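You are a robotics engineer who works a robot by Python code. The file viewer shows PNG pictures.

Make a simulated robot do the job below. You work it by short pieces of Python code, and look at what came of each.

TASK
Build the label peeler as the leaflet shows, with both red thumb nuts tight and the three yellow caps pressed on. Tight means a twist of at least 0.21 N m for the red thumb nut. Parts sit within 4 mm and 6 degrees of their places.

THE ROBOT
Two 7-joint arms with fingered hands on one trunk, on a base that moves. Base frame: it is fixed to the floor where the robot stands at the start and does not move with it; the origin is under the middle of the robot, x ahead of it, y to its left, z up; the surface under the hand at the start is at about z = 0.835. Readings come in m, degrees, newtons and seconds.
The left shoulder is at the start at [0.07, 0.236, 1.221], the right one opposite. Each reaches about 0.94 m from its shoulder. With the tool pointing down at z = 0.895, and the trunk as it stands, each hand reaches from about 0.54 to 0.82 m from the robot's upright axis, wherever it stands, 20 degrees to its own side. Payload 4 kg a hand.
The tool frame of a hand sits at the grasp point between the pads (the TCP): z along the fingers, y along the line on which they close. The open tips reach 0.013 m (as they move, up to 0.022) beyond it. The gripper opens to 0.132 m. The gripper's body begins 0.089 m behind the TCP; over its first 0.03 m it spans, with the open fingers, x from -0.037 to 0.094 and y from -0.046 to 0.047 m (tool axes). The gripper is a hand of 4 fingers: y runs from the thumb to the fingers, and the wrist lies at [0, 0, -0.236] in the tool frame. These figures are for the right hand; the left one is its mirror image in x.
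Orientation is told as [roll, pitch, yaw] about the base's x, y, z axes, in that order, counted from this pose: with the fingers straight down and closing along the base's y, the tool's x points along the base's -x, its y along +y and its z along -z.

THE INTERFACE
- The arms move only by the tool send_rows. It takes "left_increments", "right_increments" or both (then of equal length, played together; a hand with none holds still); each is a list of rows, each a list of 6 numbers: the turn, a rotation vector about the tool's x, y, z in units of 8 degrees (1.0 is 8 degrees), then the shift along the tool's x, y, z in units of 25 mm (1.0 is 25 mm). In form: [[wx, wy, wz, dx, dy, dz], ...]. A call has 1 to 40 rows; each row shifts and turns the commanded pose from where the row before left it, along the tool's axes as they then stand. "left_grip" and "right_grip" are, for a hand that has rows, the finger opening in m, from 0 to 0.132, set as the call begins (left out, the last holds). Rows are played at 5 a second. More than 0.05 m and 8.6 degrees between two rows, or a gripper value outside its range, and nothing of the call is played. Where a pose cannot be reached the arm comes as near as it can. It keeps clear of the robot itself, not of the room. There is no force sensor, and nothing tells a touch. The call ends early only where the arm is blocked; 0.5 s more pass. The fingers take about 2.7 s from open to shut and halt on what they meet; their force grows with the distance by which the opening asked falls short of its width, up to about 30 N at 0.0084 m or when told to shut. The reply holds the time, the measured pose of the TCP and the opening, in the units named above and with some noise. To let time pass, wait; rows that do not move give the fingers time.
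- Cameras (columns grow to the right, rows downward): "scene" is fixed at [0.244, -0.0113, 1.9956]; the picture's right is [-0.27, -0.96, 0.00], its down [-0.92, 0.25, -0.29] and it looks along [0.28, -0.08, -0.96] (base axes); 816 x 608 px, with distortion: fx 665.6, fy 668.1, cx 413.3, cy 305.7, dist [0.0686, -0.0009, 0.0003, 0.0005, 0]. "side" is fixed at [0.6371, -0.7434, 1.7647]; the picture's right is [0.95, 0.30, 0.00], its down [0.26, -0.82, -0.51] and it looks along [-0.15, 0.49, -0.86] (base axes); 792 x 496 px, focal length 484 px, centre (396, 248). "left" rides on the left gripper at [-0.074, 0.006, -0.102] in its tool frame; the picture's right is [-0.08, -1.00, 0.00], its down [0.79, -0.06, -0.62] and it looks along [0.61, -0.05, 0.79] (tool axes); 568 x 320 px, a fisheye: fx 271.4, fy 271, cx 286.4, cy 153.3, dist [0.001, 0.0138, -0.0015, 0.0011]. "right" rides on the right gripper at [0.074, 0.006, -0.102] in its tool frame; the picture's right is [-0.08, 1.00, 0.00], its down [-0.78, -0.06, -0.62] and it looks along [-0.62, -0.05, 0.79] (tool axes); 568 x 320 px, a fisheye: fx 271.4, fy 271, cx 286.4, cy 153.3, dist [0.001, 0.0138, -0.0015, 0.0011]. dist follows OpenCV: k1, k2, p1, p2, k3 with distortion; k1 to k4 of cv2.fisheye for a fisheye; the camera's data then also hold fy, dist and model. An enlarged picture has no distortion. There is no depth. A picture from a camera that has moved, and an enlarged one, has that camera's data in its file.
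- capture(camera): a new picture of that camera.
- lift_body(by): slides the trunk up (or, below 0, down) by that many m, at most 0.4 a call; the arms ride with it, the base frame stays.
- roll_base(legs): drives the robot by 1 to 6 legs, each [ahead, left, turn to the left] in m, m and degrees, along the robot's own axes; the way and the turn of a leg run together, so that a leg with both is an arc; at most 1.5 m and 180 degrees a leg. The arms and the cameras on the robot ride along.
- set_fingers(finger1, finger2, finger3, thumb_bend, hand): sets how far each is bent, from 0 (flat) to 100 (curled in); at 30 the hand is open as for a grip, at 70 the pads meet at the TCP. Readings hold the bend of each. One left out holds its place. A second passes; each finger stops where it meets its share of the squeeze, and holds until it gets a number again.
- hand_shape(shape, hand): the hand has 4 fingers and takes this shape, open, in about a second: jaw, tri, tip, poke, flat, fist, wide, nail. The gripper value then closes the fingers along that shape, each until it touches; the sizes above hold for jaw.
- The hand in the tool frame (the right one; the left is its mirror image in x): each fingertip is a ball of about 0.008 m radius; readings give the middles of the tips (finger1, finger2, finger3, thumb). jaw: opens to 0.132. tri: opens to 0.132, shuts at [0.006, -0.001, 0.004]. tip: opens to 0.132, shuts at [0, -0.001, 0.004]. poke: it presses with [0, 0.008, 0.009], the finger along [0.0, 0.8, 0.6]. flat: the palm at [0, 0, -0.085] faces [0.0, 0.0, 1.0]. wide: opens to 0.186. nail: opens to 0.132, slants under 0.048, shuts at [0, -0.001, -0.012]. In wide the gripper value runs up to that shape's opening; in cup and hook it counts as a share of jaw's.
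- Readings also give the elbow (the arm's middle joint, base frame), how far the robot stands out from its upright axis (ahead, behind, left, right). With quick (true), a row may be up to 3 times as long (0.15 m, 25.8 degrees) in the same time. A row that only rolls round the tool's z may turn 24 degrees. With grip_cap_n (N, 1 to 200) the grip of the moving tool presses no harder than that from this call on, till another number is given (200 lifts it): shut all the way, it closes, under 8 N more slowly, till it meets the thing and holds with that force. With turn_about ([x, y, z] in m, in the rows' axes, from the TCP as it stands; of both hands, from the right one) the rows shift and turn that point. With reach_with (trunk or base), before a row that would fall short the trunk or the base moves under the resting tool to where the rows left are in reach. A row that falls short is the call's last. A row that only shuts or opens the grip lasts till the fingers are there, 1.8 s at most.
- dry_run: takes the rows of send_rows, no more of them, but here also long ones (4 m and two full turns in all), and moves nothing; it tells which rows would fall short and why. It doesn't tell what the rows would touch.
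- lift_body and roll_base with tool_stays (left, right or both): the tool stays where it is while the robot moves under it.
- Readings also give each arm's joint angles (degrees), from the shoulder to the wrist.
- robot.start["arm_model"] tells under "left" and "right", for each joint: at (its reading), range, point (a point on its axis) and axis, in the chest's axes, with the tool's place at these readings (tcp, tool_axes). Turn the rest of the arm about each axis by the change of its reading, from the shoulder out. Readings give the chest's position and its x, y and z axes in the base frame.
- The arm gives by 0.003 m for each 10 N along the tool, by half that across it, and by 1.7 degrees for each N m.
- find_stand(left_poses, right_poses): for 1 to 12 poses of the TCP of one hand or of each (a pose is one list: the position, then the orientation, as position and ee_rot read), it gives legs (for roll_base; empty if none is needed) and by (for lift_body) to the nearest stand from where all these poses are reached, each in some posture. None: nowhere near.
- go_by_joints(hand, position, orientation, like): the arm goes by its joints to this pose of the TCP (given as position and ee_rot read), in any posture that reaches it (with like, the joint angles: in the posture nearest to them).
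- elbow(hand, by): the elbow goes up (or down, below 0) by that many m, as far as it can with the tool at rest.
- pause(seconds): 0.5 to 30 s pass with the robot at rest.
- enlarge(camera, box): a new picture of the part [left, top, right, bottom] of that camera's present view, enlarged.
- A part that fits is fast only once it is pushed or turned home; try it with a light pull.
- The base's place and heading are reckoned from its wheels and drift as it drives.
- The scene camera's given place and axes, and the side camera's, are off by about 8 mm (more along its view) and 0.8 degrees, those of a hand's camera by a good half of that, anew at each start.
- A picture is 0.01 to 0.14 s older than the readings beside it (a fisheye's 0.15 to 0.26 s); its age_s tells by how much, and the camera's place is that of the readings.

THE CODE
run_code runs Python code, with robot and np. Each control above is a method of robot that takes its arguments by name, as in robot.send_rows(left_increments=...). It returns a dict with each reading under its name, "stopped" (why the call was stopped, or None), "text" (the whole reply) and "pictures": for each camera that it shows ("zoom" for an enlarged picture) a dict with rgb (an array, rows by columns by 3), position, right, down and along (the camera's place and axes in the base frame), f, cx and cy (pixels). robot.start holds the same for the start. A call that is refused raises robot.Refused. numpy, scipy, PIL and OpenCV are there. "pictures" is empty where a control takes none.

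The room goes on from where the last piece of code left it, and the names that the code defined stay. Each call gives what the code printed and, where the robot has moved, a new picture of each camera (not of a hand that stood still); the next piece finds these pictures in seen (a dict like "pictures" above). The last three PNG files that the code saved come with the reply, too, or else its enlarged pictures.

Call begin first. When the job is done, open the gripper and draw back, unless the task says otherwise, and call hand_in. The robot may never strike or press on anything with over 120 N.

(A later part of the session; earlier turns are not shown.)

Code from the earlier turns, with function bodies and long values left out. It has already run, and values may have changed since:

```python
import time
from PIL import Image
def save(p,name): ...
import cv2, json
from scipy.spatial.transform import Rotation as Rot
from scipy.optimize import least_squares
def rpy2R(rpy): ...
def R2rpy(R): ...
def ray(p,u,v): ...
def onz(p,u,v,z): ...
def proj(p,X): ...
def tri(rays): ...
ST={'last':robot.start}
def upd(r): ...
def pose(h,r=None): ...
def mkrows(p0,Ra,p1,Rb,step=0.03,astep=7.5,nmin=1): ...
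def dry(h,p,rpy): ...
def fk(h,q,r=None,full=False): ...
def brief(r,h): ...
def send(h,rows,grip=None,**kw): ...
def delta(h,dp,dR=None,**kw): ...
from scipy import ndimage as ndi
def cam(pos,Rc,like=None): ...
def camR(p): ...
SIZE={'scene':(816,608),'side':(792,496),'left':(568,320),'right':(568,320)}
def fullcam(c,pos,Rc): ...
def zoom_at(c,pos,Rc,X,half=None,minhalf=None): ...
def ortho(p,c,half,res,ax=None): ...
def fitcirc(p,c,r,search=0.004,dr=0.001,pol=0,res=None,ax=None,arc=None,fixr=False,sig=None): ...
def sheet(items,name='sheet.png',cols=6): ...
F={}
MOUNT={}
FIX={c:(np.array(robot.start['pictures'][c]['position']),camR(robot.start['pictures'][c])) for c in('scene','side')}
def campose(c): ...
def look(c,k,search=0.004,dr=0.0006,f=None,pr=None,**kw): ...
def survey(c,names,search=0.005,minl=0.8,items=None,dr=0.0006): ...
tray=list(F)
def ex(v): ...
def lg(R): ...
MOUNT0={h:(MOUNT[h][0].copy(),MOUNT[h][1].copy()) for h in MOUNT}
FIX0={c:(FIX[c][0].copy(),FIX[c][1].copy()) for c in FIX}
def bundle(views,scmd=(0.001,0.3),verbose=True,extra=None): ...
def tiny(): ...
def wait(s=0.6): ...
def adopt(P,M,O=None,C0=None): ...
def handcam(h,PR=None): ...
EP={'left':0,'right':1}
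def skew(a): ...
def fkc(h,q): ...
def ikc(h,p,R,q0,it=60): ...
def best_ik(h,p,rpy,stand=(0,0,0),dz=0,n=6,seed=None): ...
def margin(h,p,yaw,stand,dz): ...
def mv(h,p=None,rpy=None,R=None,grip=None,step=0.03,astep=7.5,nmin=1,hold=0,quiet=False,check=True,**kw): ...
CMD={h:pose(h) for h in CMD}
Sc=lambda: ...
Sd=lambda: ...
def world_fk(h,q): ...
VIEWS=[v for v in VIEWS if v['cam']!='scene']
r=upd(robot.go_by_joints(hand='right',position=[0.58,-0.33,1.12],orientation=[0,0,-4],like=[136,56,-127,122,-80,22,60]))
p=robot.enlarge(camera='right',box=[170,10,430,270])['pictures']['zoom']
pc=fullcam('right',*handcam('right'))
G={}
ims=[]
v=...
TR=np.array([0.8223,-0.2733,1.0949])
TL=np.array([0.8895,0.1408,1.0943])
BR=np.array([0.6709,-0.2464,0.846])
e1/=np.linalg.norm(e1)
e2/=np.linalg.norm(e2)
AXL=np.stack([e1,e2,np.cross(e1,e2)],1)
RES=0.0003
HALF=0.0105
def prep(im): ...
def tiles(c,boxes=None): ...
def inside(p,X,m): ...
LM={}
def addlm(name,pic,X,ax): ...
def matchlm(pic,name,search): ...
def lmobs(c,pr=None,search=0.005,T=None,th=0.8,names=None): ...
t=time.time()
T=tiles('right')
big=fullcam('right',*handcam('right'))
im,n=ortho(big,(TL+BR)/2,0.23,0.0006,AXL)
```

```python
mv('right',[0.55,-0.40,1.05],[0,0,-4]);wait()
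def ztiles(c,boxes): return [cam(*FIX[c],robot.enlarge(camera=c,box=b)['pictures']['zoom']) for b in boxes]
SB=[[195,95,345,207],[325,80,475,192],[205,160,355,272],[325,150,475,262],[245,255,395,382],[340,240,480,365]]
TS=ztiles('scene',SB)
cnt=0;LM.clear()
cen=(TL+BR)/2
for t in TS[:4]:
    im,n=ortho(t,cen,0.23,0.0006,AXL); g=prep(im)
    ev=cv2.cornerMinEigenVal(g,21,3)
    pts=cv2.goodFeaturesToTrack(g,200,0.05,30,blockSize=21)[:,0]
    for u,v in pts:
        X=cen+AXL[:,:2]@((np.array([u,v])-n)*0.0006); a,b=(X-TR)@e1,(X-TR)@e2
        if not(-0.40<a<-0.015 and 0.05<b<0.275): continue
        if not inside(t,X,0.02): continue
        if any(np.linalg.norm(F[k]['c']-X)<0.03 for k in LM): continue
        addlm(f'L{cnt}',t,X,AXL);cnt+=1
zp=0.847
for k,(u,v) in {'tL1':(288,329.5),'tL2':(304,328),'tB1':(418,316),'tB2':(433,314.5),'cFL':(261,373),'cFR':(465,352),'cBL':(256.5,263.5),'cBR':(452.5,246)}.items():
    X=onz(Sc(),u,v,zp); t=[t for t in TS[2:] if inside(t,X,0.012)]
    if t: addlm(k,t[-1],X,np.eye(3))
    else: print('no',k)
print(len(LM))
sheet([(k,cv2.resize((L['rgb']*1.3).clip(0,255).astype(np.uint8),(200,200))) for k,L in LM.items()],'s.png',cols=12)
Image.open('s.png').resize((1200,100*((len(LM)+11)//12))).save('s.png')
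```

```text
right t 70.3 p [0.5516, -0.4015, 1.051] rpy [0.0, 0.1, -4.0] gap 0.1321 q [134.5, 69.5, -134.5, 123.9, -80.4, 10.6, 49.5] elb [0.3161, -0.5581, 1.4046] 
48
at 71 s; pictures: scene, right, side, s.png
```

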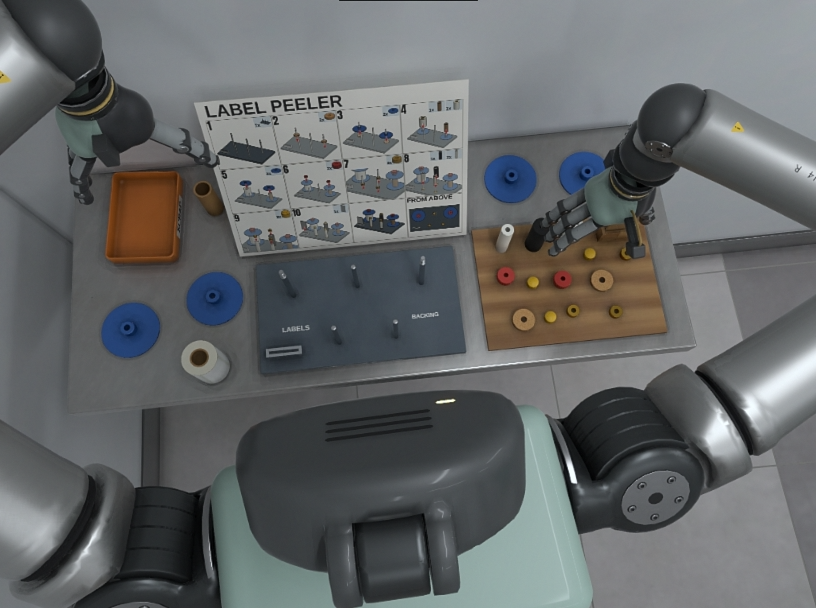

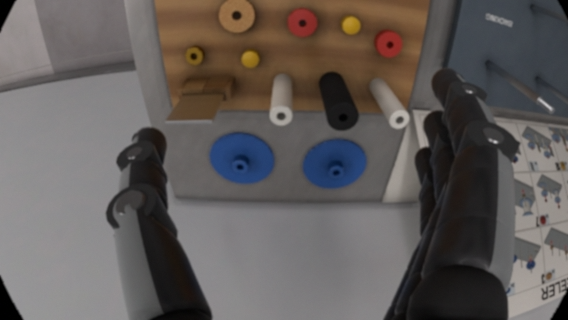

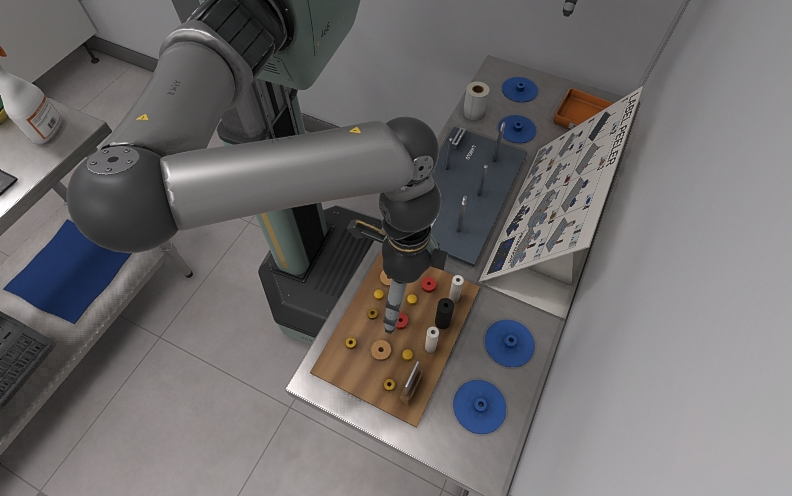

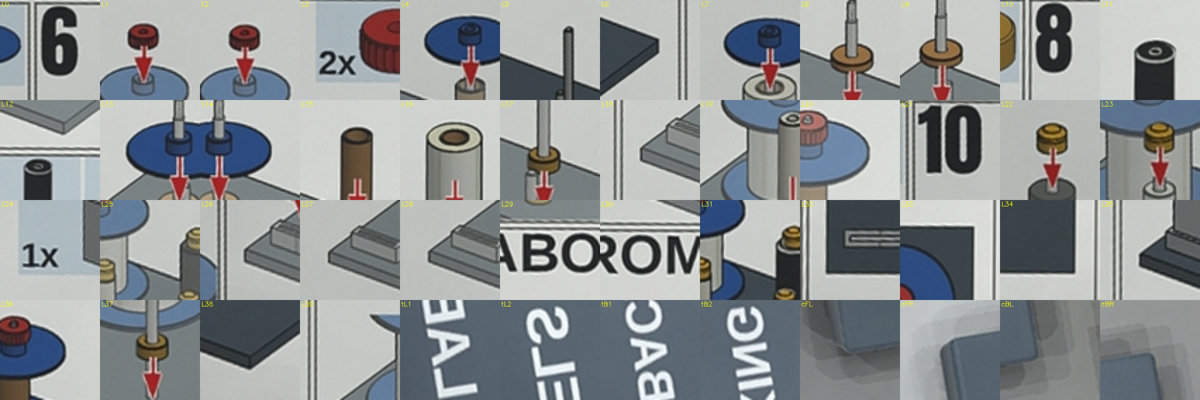

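```python
for k in('cFL','cFR','cBL','cBR'): LM.pop(k,None);F.pop(k,None)
from scipy.sparse import lil_matrix
def bundle(views,verbose=True,minobs=2):
    from collections import Counter
    cnt=Counter(k for v in views for k in v['obs'])
    names=sorted(k for k in cnt if cnt[k]>=minobs); ix={k:i for i,k in enumerate(names)}
    cams=['left','right','scene','side']
    nf=len(names);o1=3*nf;o2=o1+24;o3=o2+3;nv=len(views)
    x0=np.zeros(o3+6*nv);P0=np.array([F[k]['c'] for k in names]);x0[:o1]=P0.ravel()
    ob=[(i,ix[k],f['d'],(0.0005 if v['cam'] in CMD else 0.00012)/f.get('w',1)) for i,v in enumerate(views) for k,f in v['obs'].items() if k in ix]
    vi=np.array([o[0] for o in ob]);fi=np.array([o[1] for o in ob]);dd=np.array([o[2] for o in ob]);sg=np.array([o[3] for o in ob])
    def unpack(x):
        M={}
        for j,c in enumerate(cams):
            t,R=(MOUNT0 if c in CMD else FIX0)[c]; y=x[o1+6*j:o1+6*j+6]; M[c]=(t+y[:3],R@ex(y[3:]))
        Y=x[o3:].reshape(-1,6);RY=Rot.from_rotvec(Y[:,3:]).as_matrix();Ro=ex([0,0,x[o2+2]]);pos=[];Rc=[]
        for i,v in enumerate(views):
            c=v['cam']
            if c in CMD:
                p,R=v['meas']
                if v.get('old'): p=Ro@p+[x[o2],x[o2+1],0];R=Ro@R
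                p=p+Y[i,:3];R=RY[i]@R; pos.append(p+R@M[c][0]);Rc.append(R@M[c][1])
            else: pos.append(M[c][0]);Rc.append(M[c][1])
        return x[:o1].reshape(-1,3),M,Y,np.array(pos),np.array(Rc)
    sm=np.concatenate([[0.005]*3+[np.radians(.5)]*3]*2+[[0.012]*3+[np.radians(.9)]*3]*2)
    def rays(x):
        P,M,Y,pos,Rc=unpack(x); d=np.einsum('nij,ni->nj',Rc[vi],P[fi]-pos[vi]); n=np.linalg.norm(d,axis=1)
        return np.cross(d/n[:,None],dd),n
    W=np.ones(len(ob))
    def res(x):
        r,n=rays(x)
        return np.concatenate([(x[:o1]-P0.ravel())/0.05,x[o1:o2]/sm,x[o2:o3]/0.02,(x[o3:].reshape(-1,6)/np.array([0.0006]*3+[np.radians(0.09)]*3)).ravel(),(r*(W/sg)[:,None]).ravel()])
    x=x0.copy()
    for it in range(8):
        r0=res(x);J=np.zeros((len(r0),len(x)))
        Jn=len(x)
        for j in range(o1,Jn):
            y=x.copy();y[j]+=1e-6;J[:,j]=(res(y)-r0)/1e-6
        for a in range(3):
            y=x.copy();y[a:o1:3]+=1e-6;dr=(res(y)-r0)/1e-6
            J[np.arange(a,o1,3),np.arange(a,o1,3)]=1/0.05
            for b in range(3): rows=Jn+3*np.arange(len(ob))+b;J[rows,3*fi+a]=dr[rows]
        x=x-np.linalg.solve(J.T@J,J.T@r0)
        r,n=rays(x);e=np.linalg.norm(r,axis=1)/sg
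        if it>=1: W=1/np.sqrt(1+(e/2)**2)
    P,M,Y,pos,Rc=unpack(x);e=np.linalg.norm(r,axis=1)*n*1000
    cov=np.linalg.inv(J.T@J);sd=np.sqrt(np.diag(cov))
    if verbose:
        for i,v in enumerate(views):
            m=vi==i
            if m.any() and(verbose>1 or not v.get('old')): print(i,v['cam'],m.sum(),np.round(Y[i,:3]*1000,1),np.round(np.degrees(Y[i,3:]),2),'med %.2f max %.2f %s'%(np.median(e[m]),e[m].max(),names[fi[m][e[m].argmax()]]))
        for j,c in enumerate(cams): y=x[o1+6*j:o1+6*j+6]; print(c,np.round(y[:3]*1000,1),np.round(np.degrees(y[3:]),2),'sd',np.round(sd[o1+6*j:o1+6*j+3]*1000,1))
        print('old offset',x[o2:o3])
    for i,v in enumerate(views): v['pr']=(pos[i],Rc[i])
    return {k:P[i].copy() for k,i in ix.items()},M
def view(c,circ=(),search=0.005,lm=True,items=None,T=None):
    v=survey(c,circ,search,items=items,minl=0.75)
    if lm: v['obs'].update(lmobs(c,search=search+0.002,T=T))
    print(len(VIEWS)-1,c,len(v['obs']),[k for k in v['obs'] if k not in LM]); return v
F['dL1']=dict(c=onz(Sc(),212.3,296,0.8533),r=0.0055);F['dL2']=dict(c=onz(Sc(),127.5,328,0.8533),r=0.0055)
for k in tray:
    F[k]['r']={'c':0.0055,'r':0.0042,'s':0.0045,'w':0.0045,'b':0.0045,'d':0.0055}[k[0]]
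items=[]
view('scene',['dL1','dL2'],T=TS,items=items)
view('right',['redA','redB','corkB','whA','blk','whB','dR1','dR2'],0.008)
for p,rpy in [([0.53,-0.22,1.07],[0,0,-4]),([0.55,-0.08,1.07],[0,10,-10]),([0.56,0.04,1.07],[0,0,-10])]:
    mv('right',p,rpy,quiet=True);wait();view('right',['corkA','redA','whA','dR1'] if p[1]<-0.05 else ['dL1','dL2'],0.008)
P,M=bundle(VIEWS);tiny()
```

```text
10 scene 46 ['dL1', 'dL2']
11 right 24 ['redA', 'redB', 'corkB', 'whA', 'blk', 'whB', 'dR1', 'dR2']
12 right 25 ['corkA', 'redA', 'whA', 'dR1']
13 right 31 ['corkA', 'redA']
14 right 35 ['dL2']
9 scene 11 [0. 0. 0.] [0. 0. 0.] med 0.03 max 0.08 whA
10 scene 45 [0. 0. 0.] [0. 0. 0.] med 0.04 max 0.27 L36
11 right 24 [-0.1 -0.4 -0.4] [-0.03 -0.02  0.  ] med 0.05 max 0.13 L39
12 right 25 [0.2 0.4 0.7] [-0.01 -0.01 -0.01] med 0.06 max 0.14 L33
13 right 31 [ 0.2  0.  -0.8] [ 0.04  0.06 -0.01] med 0.05 max 0.15 L26
14 right 35 [-0.3  0.  -0. ] [-0.01 -0.02  0.01] med 0.04 max 0.16 L27
left [0. 0. 0.] [0. 0. 0.] sd [5. 5. 5.]
right [-3.5 -3.8  0.9] [ 0.01 -0.24  0.07] sd [0.5 0.4 0.8]
scene [-1.3 -5.1  0.8] [-0.68  0.47 -0.13] sd [1.6 1.3 1.9]
side [ 4.1 -4.5 10.1] [-0.01  0.01  0.27] sd [1.6 1.7 1.7]
old offset [-0.0005  0.0003  0.0003]
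at 78 s; pictures: scene, right, side, t.png
```

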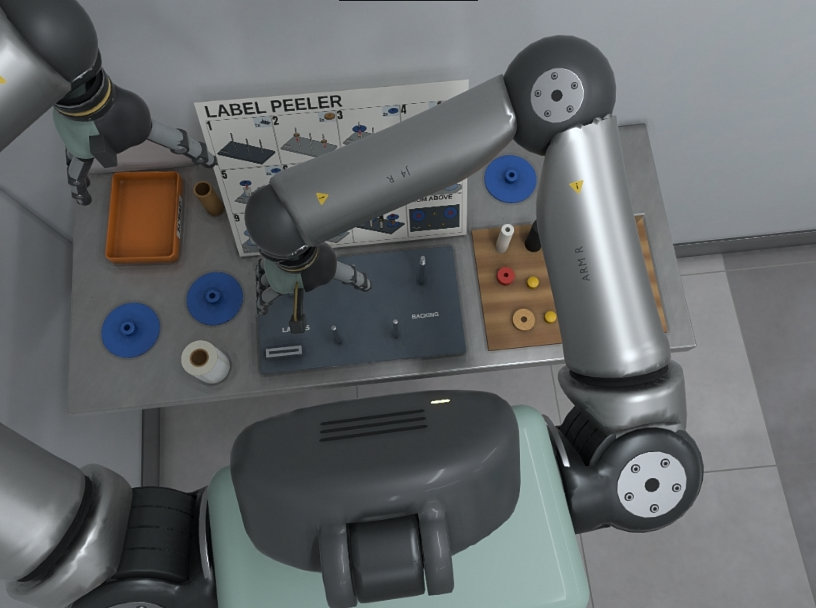

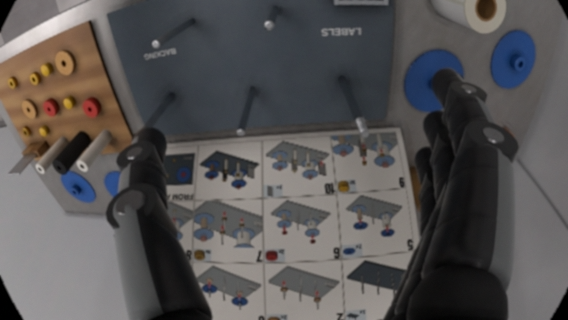

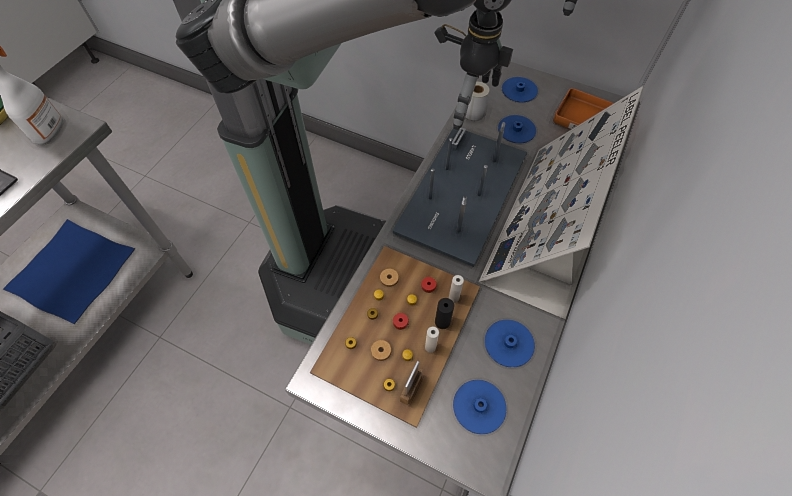

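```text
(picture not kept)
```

```python
adopt(P,M)
pc=fullcam('right',*VIEWS[-1]['pr'])
posts=['PL','PM','PR','P1','P2']
for k,(a,b,c) in {'PL':((364,136),(502,123.5),(281,272.5)),'PM':((240.5,132),(485,166),(352.7,268)),'PR':(None,(464,198),(423,259.5)),'P1':((269,25),(451,140),(333.5,328.5)),'P2':((156,44),(433,171),(395.5,322))}.items():
    rs=[ray(Sd(),*b),ray(Sc(),*c)]+([ray(pc,*a)] if a else [])
    X,e=tri(rs);print(k,X,e);F[k]=dict(c=X,r=0.003,pol=0)
items=[]
for c in('right','side','scene'):
    for k in posts:
        f=look(c,k,0.002,0.0004,pr=VIEWS[-1]['pr'] if c=='right' else None)
        if f: items.append((f"{c} {k} {f['inl']:.2f} {f['r']*1000:.2f}",f['vis']))
sheet(items,cols=5)
print({k:F[k]['c'] for k in ['tL1','tL2','tB1','tB2','dL1','dL2','dR1','corkA']})
```

```text
PL [0.6349 0.0857 0.9805] [0.0022, 0.0011, 0.0018]
PM [ 0.6217 -0.0266  0.9551] [0.0004, 0.0005, 0.0005]
PR [ 0.5983 -0.14    0.9747] [0.0001, 0.0001]
P1 [0.5313 0.0284 0.9516] [0.0005, 0.0005, 0.0004]
P2 [ 0.5153 -0.0711  0.9517] [0.0006, 0.0006, 0.0004]
{'tL1': array([0.5777, 0.1106, 0.8518]), 'tL2': array([0.573 , 0.0829, 0.8517]), 'tB1': array([ 0.5409, -0.1175,  0.8515]), 'tB2': array([ 0.5365, -0.1441,  0.8515]), 'dL1': array([0.6752, 0.2249, 0.8533]), 'dL2': array([0.6545, 0.3782, 0.8542]), 'dR1': array([ 0.76  , -0.3619,  0.8533]), 'corkA': array([ 0.4856, -0.2973,  0.8522])}
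at 78 s; pictures: sheet.png
```

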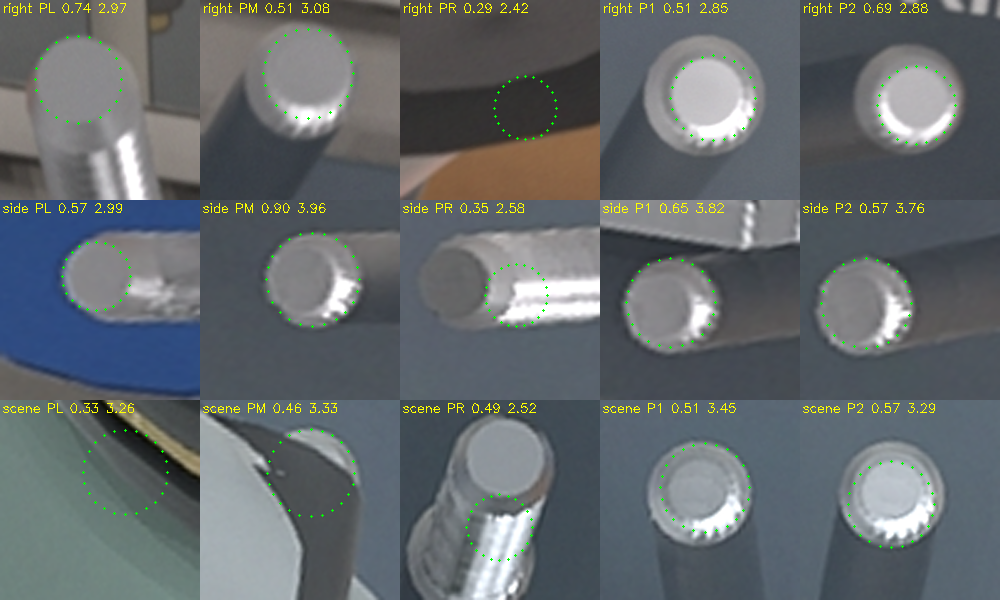

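```python
for k in('P1','P2','PM'): F[k].update(r=0.004,pol=-1);F[k]['c'][2]=0.951
F['PM']['c'][2]=0.954
F['PR']['c']=np.array([0.5985,-0.1425,0.980])
def pnp(h,obs,prior=None):
    p0,Rr=prior or pose(h); t,Mm=MOUNT[h]; ks=list(obs)
    X=np.array([F[k]['c'] for k in ks]).reshape(-1,3);d=np.array([obs[k]['d'] for k in ks]).reshape(-1,3)
    def rs(y):
        p=p0+y[:3];R=ex(y[3:])@Rr; v=(X-(p+R@t))@(R@Mm); v/=np.linalg.norm(v,axis=1)[:,None]
        return np.r_[y[:3]/0.0007,y[3:]/np.radians(0.1),(np.cross(v,d)/0.0004).ravel()]
    so=least_squares(rs,np.zeros(6),loss='soft_l1',f_scale=1.5,x_scale=1e-3)
    sd=np.sqrt(np.diag(np.linalg.inv(so.jac.T@so.jac)))[:3]
    return (p0+so.x[:3],ex(so.x[3:])@Rr),so.x,sd
items=[]
def addposts(v,c,ks=posts,search=0.003):
    pr=handcam(c,pnp(c,{k:f for k,f in v['obs'].items() if k not in posts})[0]) if c in CMD else None
    for k in ks:
        f=look(c,k,search,0.0002,pr=pr)
        if f is None: continue
        ok=f['inl']>0.6 and abs(f['r']-F[k]['r'])<0.00025
        if ok: f['w']=0.5;v['obs'][k]=f
        items.append((f"{len(VIEWS)-1}{c} {k} {f['inl']:.2f} {f['r']*1000:.2f} {'ok' if ok else 'X'}",f['vis']))
addposts(VIEWS[-1],'right',['PL','PM','P1','P2'])
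addposts(view('side',['dL1','dL2'],T=ztiles('side',[[400,130,550,260],[470,150,640,280]])),'side')
for p,rpy in [([0.62,-0.10,1.07],[0,0,50]),([0.60,0.03,1.07],[0,0,-60]),([0.58,-0.13,1.07],[0,8,-5])]:
    mv('right',p,rpy,quiet=True);wait();addposts(view('right',[],0.003),'right')
sheet(items)
```

```text
15 side 38 ['dL1', 'dL2']
16 right 38 []
17 right 32 []
18 right 29 []
at 88 s; pictures: scene, right, side, sheet.png
```

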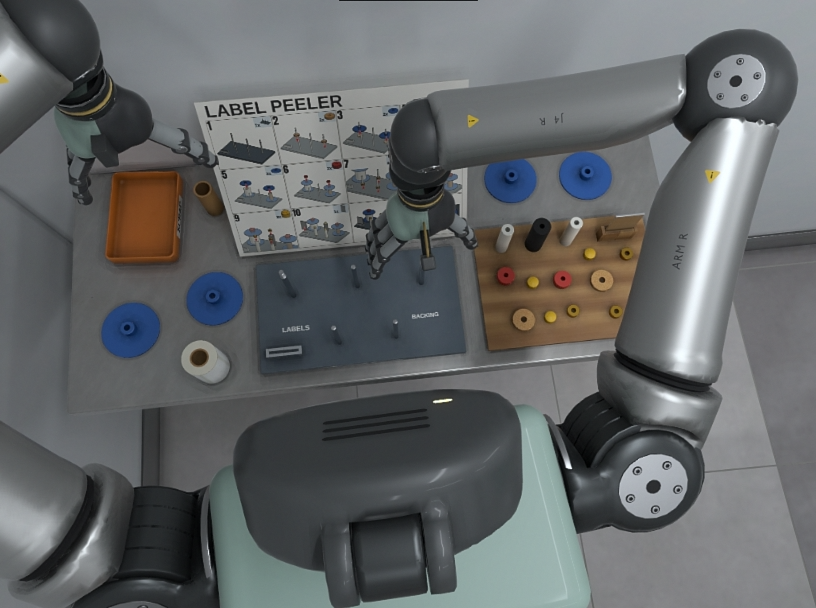

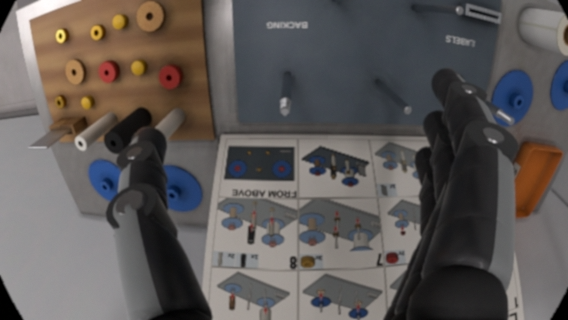

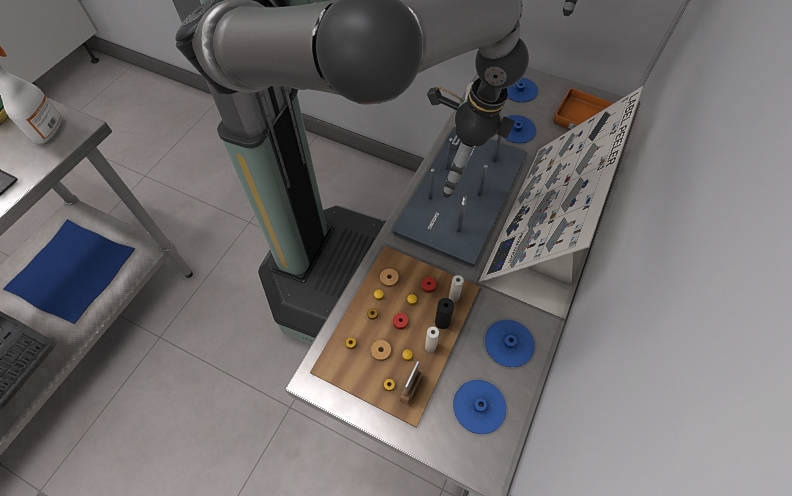

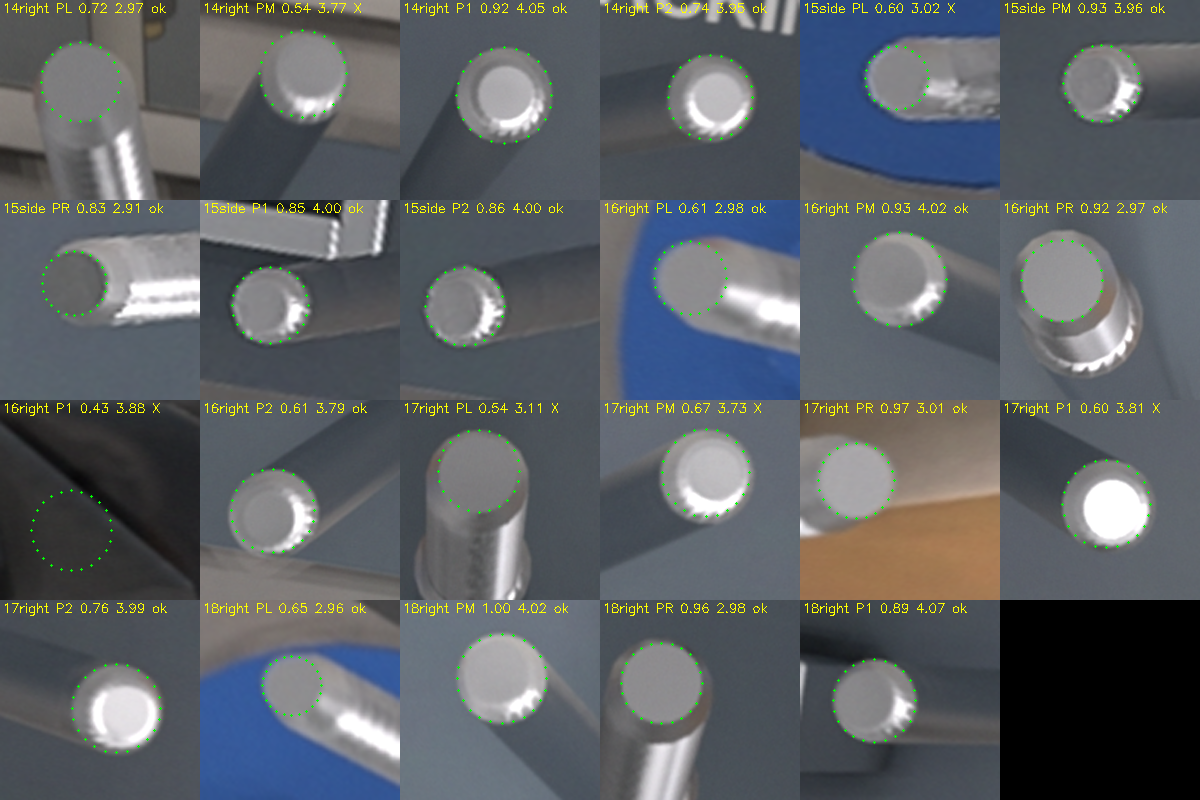

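```python
mv('right',[0.55,-0.40,1.06],[0,0,-4]);wait()
items=[]
addposts(view('scene',[],lm=False),'scene')
P,M=bundle(VIEWS,verbose=False);adopt(P,M)
for k in posts: print(k,F[k]['c'])
F['roll']=dict(c=onz(Sc(),199.3,357.5,0.915),r=0.0125);
print(tri([ray(Sc(),199.3,357.5),ray(Sd(),476.5,88.5)]))
mv('left',[0.64,0.24,1.15],[0,0,60])
mv('left',[0.62,0.24,1.10],[0,0,170]);wait()
view('left',['dL1','dL2'],0.008)
sheet(items)
```

```text
right t 91.6 p [0.5503, -0.4, 1.0614] rpy [0.2, 0.0, -4.3] gap 0.1321 q [139.4, 68.1, -138.6, 124.5, -79.3, 12.7, 50.4] elb [0.3141, -0.557, 1.4194] 
19 scene 0 []
PL [0.6365 0.087  0.9796]
PM [ 0.6231 -0.0271  0.9543]
PR [ 0.5998 -0.1397  0.9792]
P1 [0.5309 0.0284 0.9543]
P2 [ 0.515  -0.0702  0.9542]
(array([0.5485, 0.2507, 0.9192]), [0.0014, 0.0014])
left t 95.1 p [0.6369, 0.2405, 1.1517] rpy [-0.1, 0.0, 59.9] gap 0.1319 q [140.2, 47.5, -127.6, 120.4, -76.0, 28.4, -50.7] elb [0.4441, 0.4607, 1.5039] 
left t 98.5 p [0.6187, 0.2418, 1.1009] rpy [-0.1, 0.1, 170.2] gap 0.1319 q [131.3, 51.8, -123.5, 125.6, -76.3, 19.9, 63.0] elb [0.4625, 0.477, 1.4659] 
20 left 14 ['dL1', 'dL2']
at 99 s; pictures: scene, right, left, side, sheet.png
```

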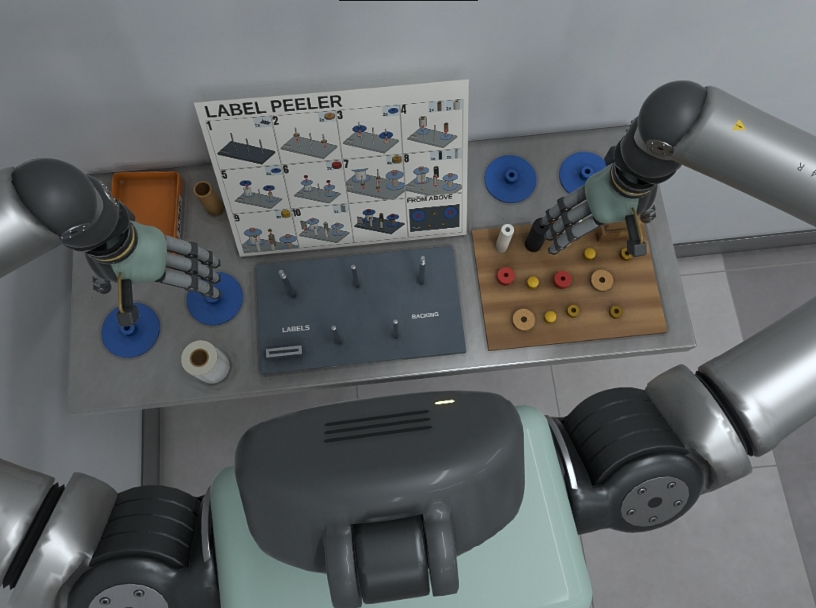

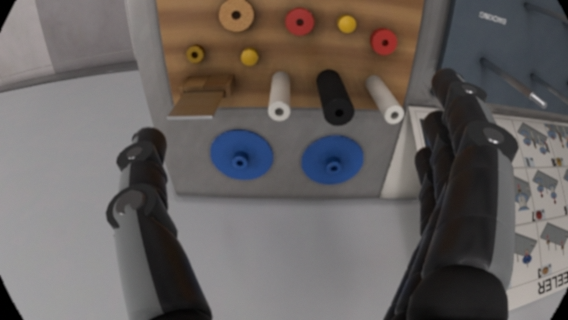

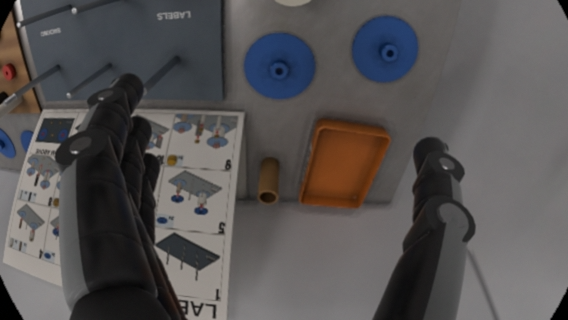

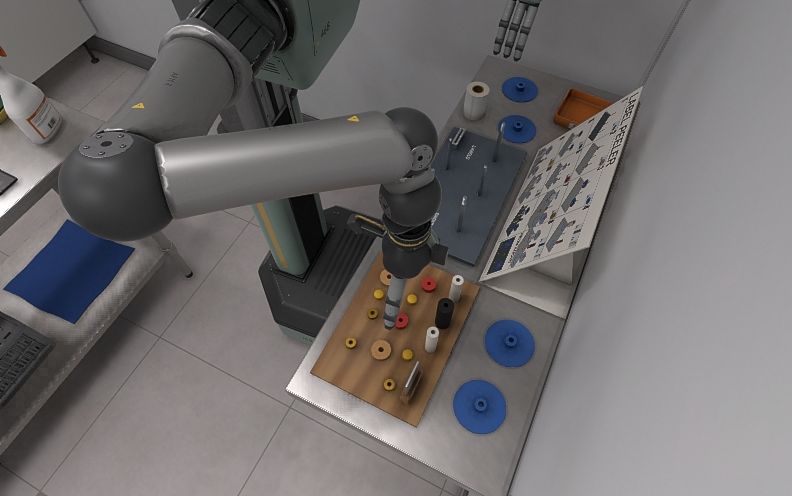

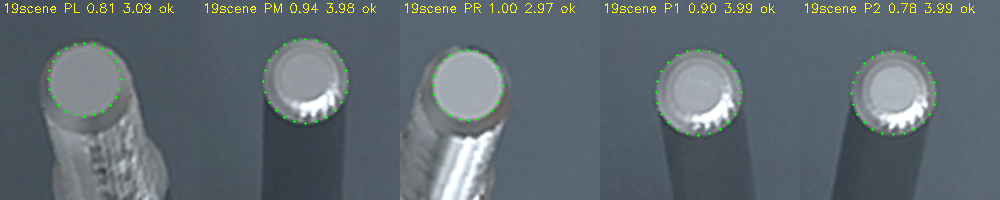

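```python
print('wall',[onz(fullcam('scene',*FIX['scene']),u,v,0) for u,v in[(159,412),(159,480)]],[onz(Sd(),u,v,0) for u,v in [(100,44),(310,132)]])
pc=fullcam('left',*handcam('left'))
print('core',tri([ray(pc,267.5,198),ray(Sc(),202.5,189)]))
F['core']=dict(c=tri([ray(pc,267.5,198),ray(Sc(),202.5,189)])[0],r=0.0125)
F['roll']=dict(c=np.array([0.5485,0.2507,0.9192]),r=0.0115)
items=[]
for c in('scene','left','side'):
  for k in('core','roll'):
    if (c,k) in[('side','core')]: continue
    f=look(c,k,0.004,0.002)
    if f: items.append((f"{c} {k} {f['inl']:.2f} {f['r']*1000:.2f}",f['vis']))
for p,rpy in [([0.58,0.18,1.08],[0,-15,170]),([0.62,0.12,1.09],[0,12,170]),([0.62,0.20,1.08],[0,0,100]),([0.60,0.12,1.08],[-20,0,170]),([0.60,0.10,1.10],[12,0,200]),([0.60,0.22,1.06],[0,0,215])]:
    t=dry('left',p,rpy)
    if not t.startswith('every'): print(p,rpy,t); continue
    mv('left',p,rpy);wait();view('left',['dL1','dL2'],0.006)
P,M=bundle(VIEWS);adopt(P,M)
sheet(items)
```

```text
wall [array([0.6825, 0.6205, 0.    ]), array([0.4917, 0.6501, 0.    ])] [array([-1.6862,  1.0586,  0.    ]), array([-0.2799,  0.7751,  0.    ])]
core (array([0.8394, 0.19  , 0.929 ]), [0.0004, 0.0004])
left t 100.3 p [0.5783, 0.1812, 1.0806] rpy [-0.1, -14.8, 170.0] gap 0.1319 q [124.1, 38.2, -121.2, 120.5, -74.5, 32.1, 70.1] elb [0.5158, 0.4114, 1.4687] 
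21 left 18 ['dL1', 'dL2']
left t 102.3 p [0.6198, 0.1211, 1.0889] rpy [-0.1, 12.0, 170.1] gap 0.1319 q [125.8, 36.4, -115.7, 132.7, -67.9, 6.4, 87.6] elb [0.5141, 0.4003, 1.4827] 
22 left 26 ['dL1', 'dL2']
left t 105.3 p [0.6189, 0.2005, 1.0814] rpy [0.2, -0.1, 100.0] gap 0.1319 q [129.0, 44.5, -124.9, 125.7, -69.7, 18.4, 0.1] elb [0.4865, 0.4443, 1.475] 
23 left 15 ['dL1']
left t 108.3 p [0.5983, 0.1213, 1.0814] rpy [-20.1, -0.2, 170.0] gap 0.1319 q [129.6, 11.8, -122.9, 122.1, -71.8, 23.6, 92.2] elb [0.534, 0.2603, 1.5265] 
24 left 18 ['dL1', 'dL2']
left t 110.5 p [0.5968, 0.1011, 1.1014] rpy [12.0, 0.2, -159.7] gap 0.1319 q [128.6, 41.6, -117.8, 132.4, -59.0, 15.1, 115.0] elb [0.4946, 0.4298, 1.4843] 
25 left 35 ['dL1']
left t 112.6 p [0.5944, 0.221, 1.061] rpy [0.0, -0.3, -145.2] gap 0.132 q [129.7, 48.9, -128.0, 130.8, -68.9, 14.8, 114.8] elb [0.4708, 0.4664, 1.4627] 
26 left 18 ['dL1', 'dL2']
9 scene 11 [0. 0. 0.] [0. 0. 0.] med 0.04 max 0.09 whA
10 scene 46 [0. 0. 0.] [0. 0. 0.] med 0.08 max 0.30 L36
11 right 24 [-0.2 -0.5 -0.4] [-0.03  0.01 -0.01] med 0.05 max 0.16 L28
12 right 25 [0.  0.5 0.6] [-0.03 -0.01 -0.03] med 0.06 max 0.13 L17
13 right 31 [ 0.   0.1 -0.9] [ 0.02  0.06 -0.02] med 0.05 max 0.17 L26
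14 right 38 [-0.5  0.2 -0.1] [-0.06 -0.02 -0.02] med 0.05 max 0.19 dL2
15 side 42 [0. 0. 0.] [0. 0. 0.] med 0.04 max 0.20 L35
16 right 42 [0.5 0.7 0.7] [0.04 0.05 0.2 ] med 0.04 max 0.17 PM
17 right 34 [0.6 0.  0.3] [ 0.   -0.1  -0.07] med 0.06 max 0.17 L2
18 right 33 [-0.7 -0.4  0.2] [-0.04 -0.01 -0.02] med 0.04 max 0.16 L24
19 scene 5 [0. 0. 0.] [0. 0. 0.] med 0.12 max 0.17 PL
20 left 14 [-0.2  0.5  0. ] [0.05 0.   0.02] med 0.07 max 0.39 L5
21 left 18 [-0.7 -0.5  0.1] [-0.03  0.02  0.03] med 0.04 max 0.19 L5
22 left 26 [0.1 0.2 0.9] [-0.04 -0.01 -0.02] med 0.04 max 0.39 L8
23 left 15 [ 0.7 -0.4 -0.3] [-0.02 -0.05  0.06] med 0.05 max 0.10 dL1
24 left 18 [-0.4 -0.2  0.2] [0.   0.02 0.02] med 0.04 max 0.24 L1
25 left 35 [ 0.2 -0.1 -0.3] [ 0.01 -0.   -0.01] med 0.05 max 0.18 L35
26 left 18 [ 0.5 -0.2 -0.6] [-0.02 -0.   -0.07] med 0.06 max 0.18 L35
left [2.7 0.  4.1] [ 0.53  0.34 -0.57] sd [0.4 0.4 0.7]
right [-3.3 -3.8  1.2] [ 0.01 -0.2   0.06] sd [0.3 0.3 0.7]
scene [-1.4 -4.7  0.7] [-0.69  0.48 -0.14] sd [1.1 0.9 1.3]
side [ 5.1 -5.3  9.5] [ 0.05 -0.04  0.28] sd [1.  1.  1.2]
old offset [-0.0006  0.0005 -0.    ]
at 113 s; pictures: scene, left, side, sheet.png
```

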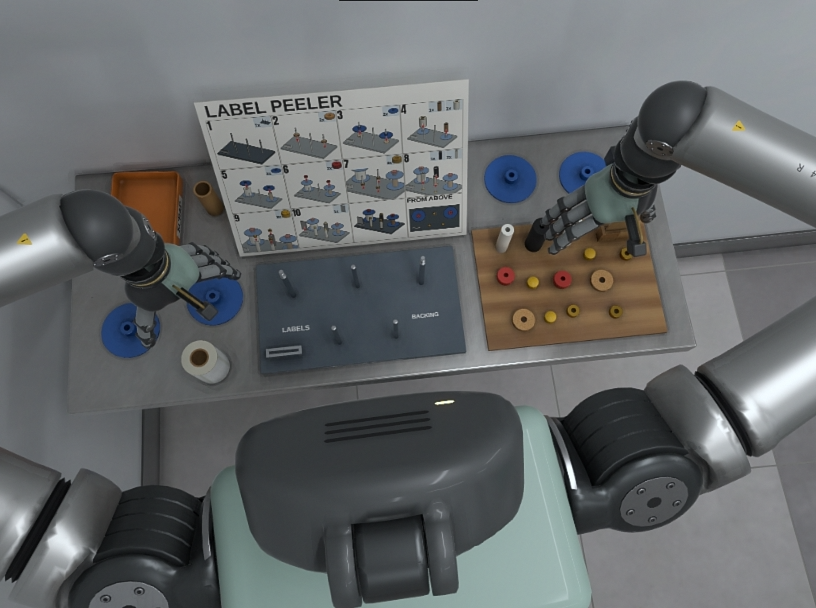

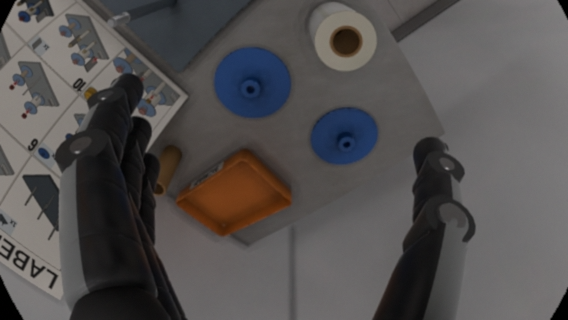

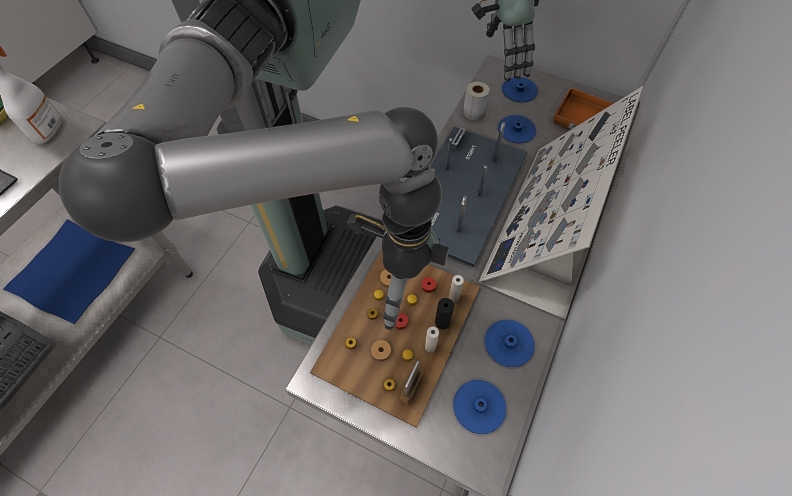

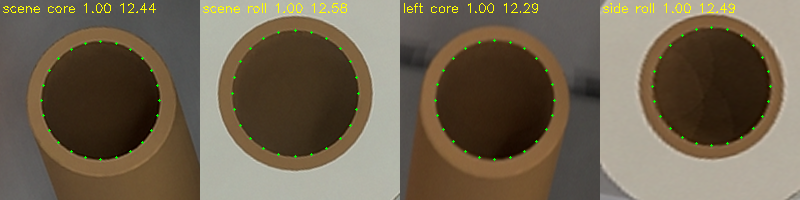

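```python
mv('left',[0.66,0.26,1.15],[0,0,170]);mv('right',[0.66,-0.50,1.15],[0,0,-10]);wait()
items=[]
def two(name,c,r,pol,search=0.003,dr=0.002,cams=('scene','side'),**kw):
    rs=[];out=[]
    for cc in cams:
        f=look(cc,None,search,dr,f=dict(c=np.array(c),r=r,pol=pol),**kw)
        if f is None: continue
        items.append((f"{cc[:3]} {name} {f['inl']:.2f} {f['r']*1000:.1f}",f['vis']));pos,Rc=campose(cc);rs.append((pos,Rc@f['d']));out.append((round(f['r']*1000,2),round(f['inl'],2)))
    X=tri(rs) if len(rs)>1 else (f['c'],0)
    print(name,X,out);return X[0]
for k,uv in {'cap1':(550.5,316),'cap2':(533,282),'cap3':(590,253)}.items():
    F[k]=dict(c=two(k,onz(Sc(),*uv,0.856),0.009,0),r=0.009,pol=0)
two('corkA',F['corkA']['c'],0.017,0);two('redA',F['redA']['c'],0.0135,0);two('sp1',F['sp1']['c'],0.0095,0)
two('whA',F['whA']['c'],0.0095,0);two('blk',F['blk']['c'],0.014,0)
two('disc',F['dR1']['c']-[0,0,0.015],0.048,0,dr=0.004);two('hub',F['dR1']['c'],0.011,0)
F['roll']['c']=two('roll',F['roll']['c'],0.0125,1);two('rollO',F['roll']['c'],0.029,0,dr=0.003)
sheet(items)
```

```text
left t 114.9 p [0.6581, 0.2607, 1.1537] rpy [0.2, -0.1, 170.1] gap 0.132 q [140.8, 47.3, -131.0, 115.6, -75.7, 28.6, 53.9] elb [0.4459, 0.46, 1.5022] 
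right t 116.6 p [0.6637, -0.498, 1.151] rpy [-0.2, 0.1, -9.9] gap 0.1321 q [137.3, 53.4, -138.6, 85.8, -84.5, 26.3, 28.0] elb [0.3735, -0.513, 1.4719] 
cap1 (array([ 0.4769, -0.3439,  0.8549]), [0.0, 0.0]) [(np.float64(9.89), 0.93), (np.float64(9.9), 0.96)]
cap2 (array([ 0.5465, -0.3341,  0.8549]), [0.0, 0.0]) [(np.float64(9.89), 0.93), (np.float64(9.93), 0.96)]
cap3 (array([ 0.5712, -0.451 ,  0.8548]), [0.0, 0.0]) [(np.float64(9.9), 0.83), (np.float64(9.88), 0.99)]
corkA (array([ 0.4852, -0.2972,  0.8508]), [0.0, 0.0]) [(np.float64(19.96), 1.0), (np.float64(19.89), 0.76)]
redA (array([ 0.5707, -0.2907,  0.8564]), [0.0, 0.0]) [(np.float64(15.39), 0.78), (np.float64(15.37), 0.62)]
sp1 (array([ 0.4775, -0.3874,  0.852 ]), [0.0, 0.0]) [(np.float64(11.01), 0.94), (np.float64(11.03), 0.96)]
whA (array([ 0.627 , -0.3009,  0.9294]), [0.0008, 0.0008]) [(np.float64(10.96), 0.92), (np.float64(7.7), 0.28)]
blk (array([ 0.6195, -0.3606,  0.9258]), [0.0, 0.0]) [(np.float64(15.92), 0.79), (np.float64(15.93), 0.51)]
disc (array([ 0.7597, -0.3617,  0.8358]), [0.0, 0.0]) [(np.float64(50.31), 0.99), (np.float64(50.29), 0.61)]
hub (array([ 0.7598, -0.3619,  0.8509]), [0.0001, 0.0001]) [(np.float64(11.91), 0.65), (np.float64(11.68), 0.64)]
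roll (array([0.5508, 0.2532, 0.9151]), [0.0, 0.0]) [(np.float64(12.6), 1.0), (np.float64(12.5), 1.0)]
rollO (array([0.5508, 0.2533, 0.9153]), [0.0, 0.0]) [(np.float64(28.86), 0.94), (np.float64(28.9), 0.96)]
at 117 s; pictures: scene, right, left, side, sheet.png
```

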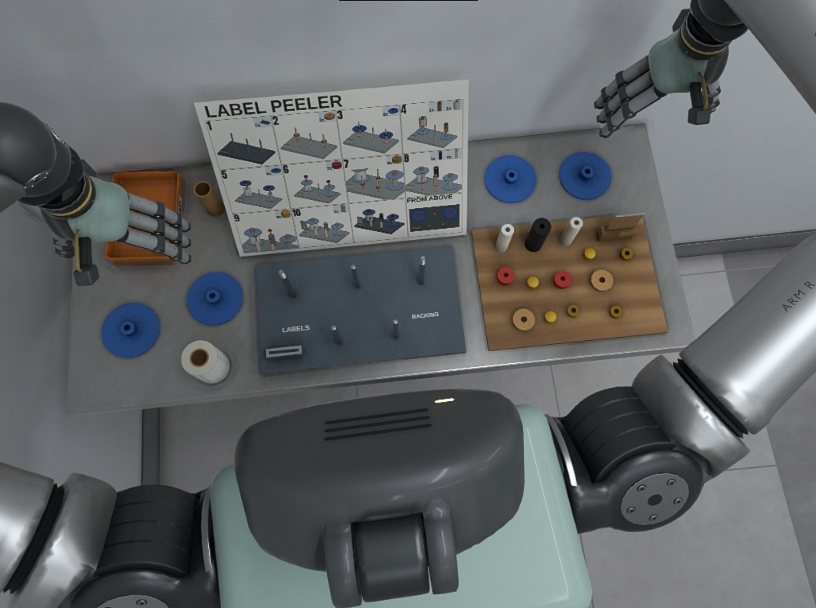

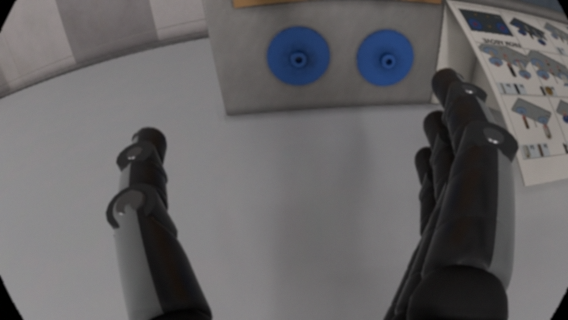

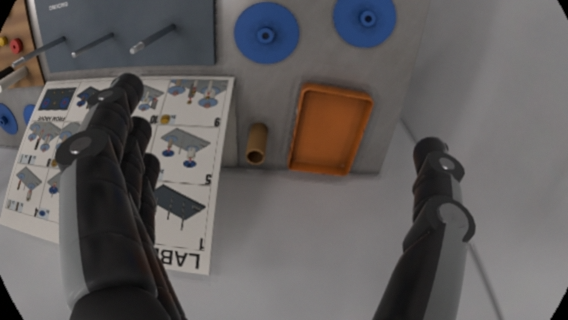

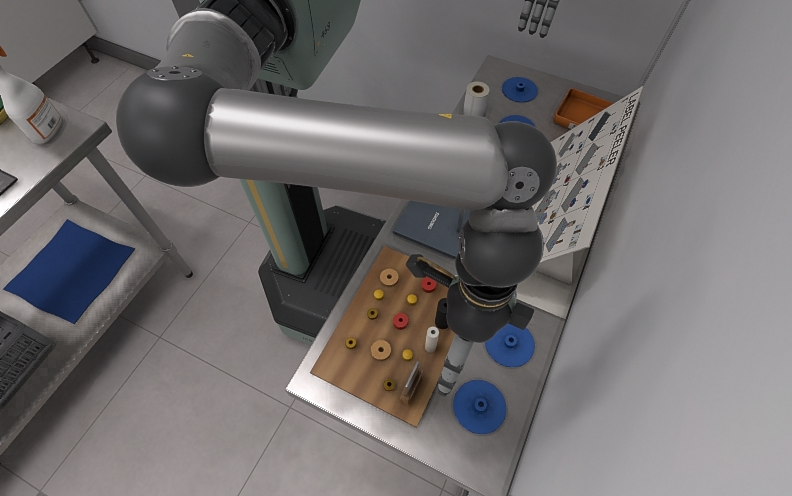

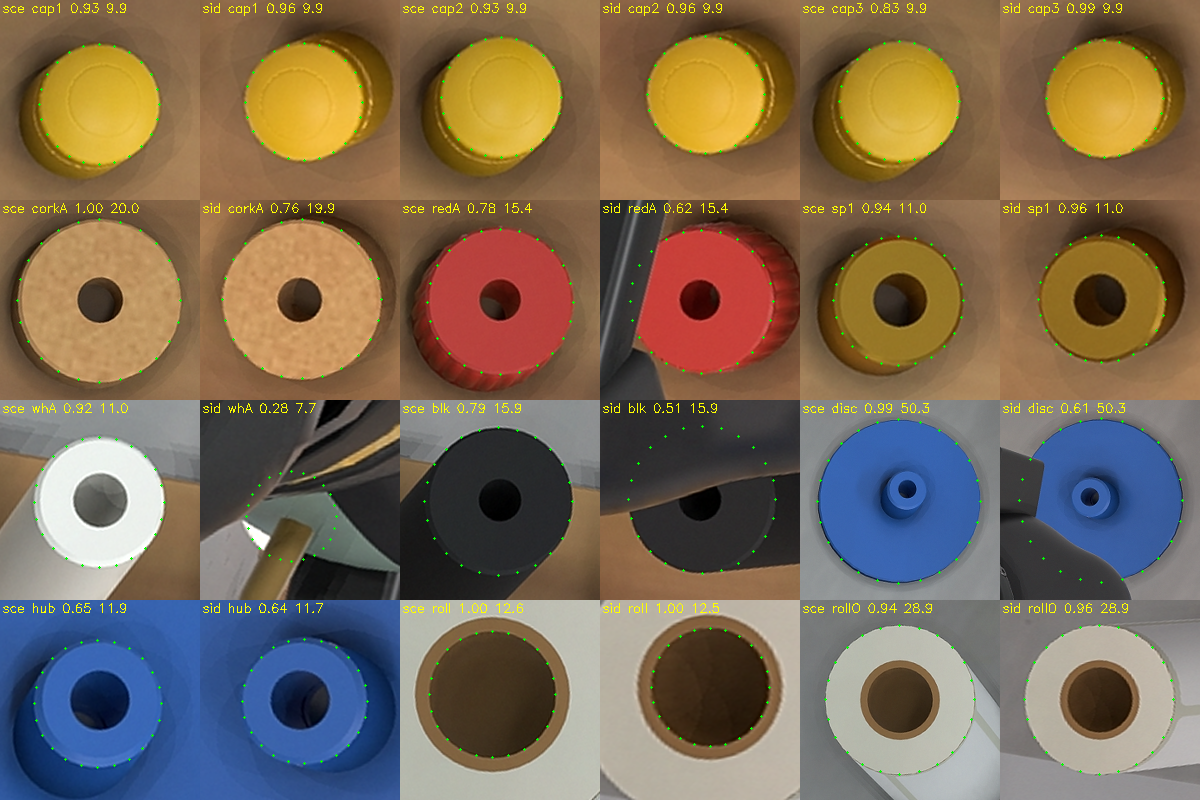

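```python
mv('right',[0.56,-0.20,1.10],[0,0,-10])
ims=[]
def grip(h,g,n=3,**kw):
    r=send(h,[[0.]*6]*n,g,**kw); return r
def tips(h,r=None):
    r=r or ST['last']; print(r[h+'_shape'],'gap',r[h+'_finger_gap'],'bend',r[h+'_bend'],np.round(np.array(r[h+'_fingertips'])*1000,1).tolist())
for sh in('jaw','tri','tip','nail'):
    upd(robot.hand_shape(shape=sh,hand='right'))
    for g in(0.06,0.04,0.022):
        grip('right',g,6);wait();tips('right')
    ims.append(robot.capture(camera='right')['pictures']['right']['rgb'])
Image.fromarray(np.vstack([np.hstack(ims[:2]),np.hstack(ims[2:])])).save('a.png')
z=zoom_at('side',*FIX['side'],CMD['right'][0]+[0,0,0.04],half=0.09);save(z,'b.png')
```

```text
right t 120.3 p [0.5595, -0.2008, 1.0994] rpy [-0.3, 0.0, -10.0] gap 0.1321 q [129.6, 39.9, -118.0, 131.6, -69.8, 21.3, 94.0] elb [0.4361, -0.4518, 1.4892] 
jaw gap 0.0595 bend [52.0, 52.0, 52.0, 52.0] [[22.6, 38.1, 4.9], [-0.3, 38.2, 4.7], [-23.0, 37.9, 5.1], [0.6, -39.1, 2.1]]
jaw gap 0.0402 bend [58.0, 58.0, 58.0, 58.0] [[23.5, 28.1, 5.4], [0.3, 28.2, 5.4], [-23.5, 28.4, 5.1], [0.6, -30.2, 3.0]]
jaw gap 0.0215 bend [64.0, 64.0, 64.0, 63.0] [[22.5, 18.1, 5.4], [-0.5, 18.5, 5.0], [-23.2, 19.3, 5.4], [-0.5, -21.6, 3.9]]
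tri gap 0.0601 bend [52.0, 52.0, 1.0, 52.0] [[22.6, 37.8, 4.4], [0.1, 37.7, 5.2], [-23.9, 100.1, -10.3], [0.4, -40.4, 3.7]]
tri gap 0.0389 bend [58.0, 58.0, 4.0, 58.0] [[23.5, 28.0, 4.5], [0.8, 28.2, 5.0], [-22.4, 98.5, -8.3], [0.5, -27.9, 4.4]]
tri gap 0.0213 bend [63.0, 63.0, 1.0, 63.0] [[23.1, 19.0, 4.9], [0.0, 19.1, 5.7], [-22.8, 102.5, -12.1], [-0.1, -20.1, 2.7]]
tip gap 0.06 bend [2.0, 52.0, 1.0, 52.0] [[23.2, 100.2, -10.5], [0.0, 38.5, 5.2], [-22.6, 103.2, -12.6], [0.9, -40.1, 4.0]]
tip gap 0.0399 bend [3.0, 58.0, 3.0, 58.0] [[23.0, 99.4, -10.8], [-0.4, 27.4, 5.4], [-23.1, 99.4, -10.1], [0.0, -30.0, 3.4]]
tip gap 0.0216 bend [1.0, 63.0, 1.0, 63.0] [[22.6, 102.8, -12.4], [0.1, 18.9, 4.8], [-22.7, 103.2, -11.5], [0.6, -19.9, 3.0]]
nail gap 0.0603 bend [0.0, 53.0, 2.0, 42.0] [[22.6, 102.8, -12.4], [-0.2, 37.7, -2.4], [-22.7, 102.3, -11.8], [0.5, -39.5, -4.5]]
nail gap 0.0396 bend [0.0, 62.0, 2.0, 44.0] [[22.6, 102.8, -12.4], [0.3, 27.8, -10.3], [-22.7, 102.3, -11.8], [-0.5, -29.5, -12.1]]
nail gap 0.0213 bend [0.0, 69.0, 1.0, 53.0] [[23.2, 102.2, -12.5], [-0.1, 18.0, -11.1], [-23.5, 102.3, -13.8], [0.1, -20.6, -11.5]]
at 160 s; pictures: scene, right, side, a.png, b.png
```

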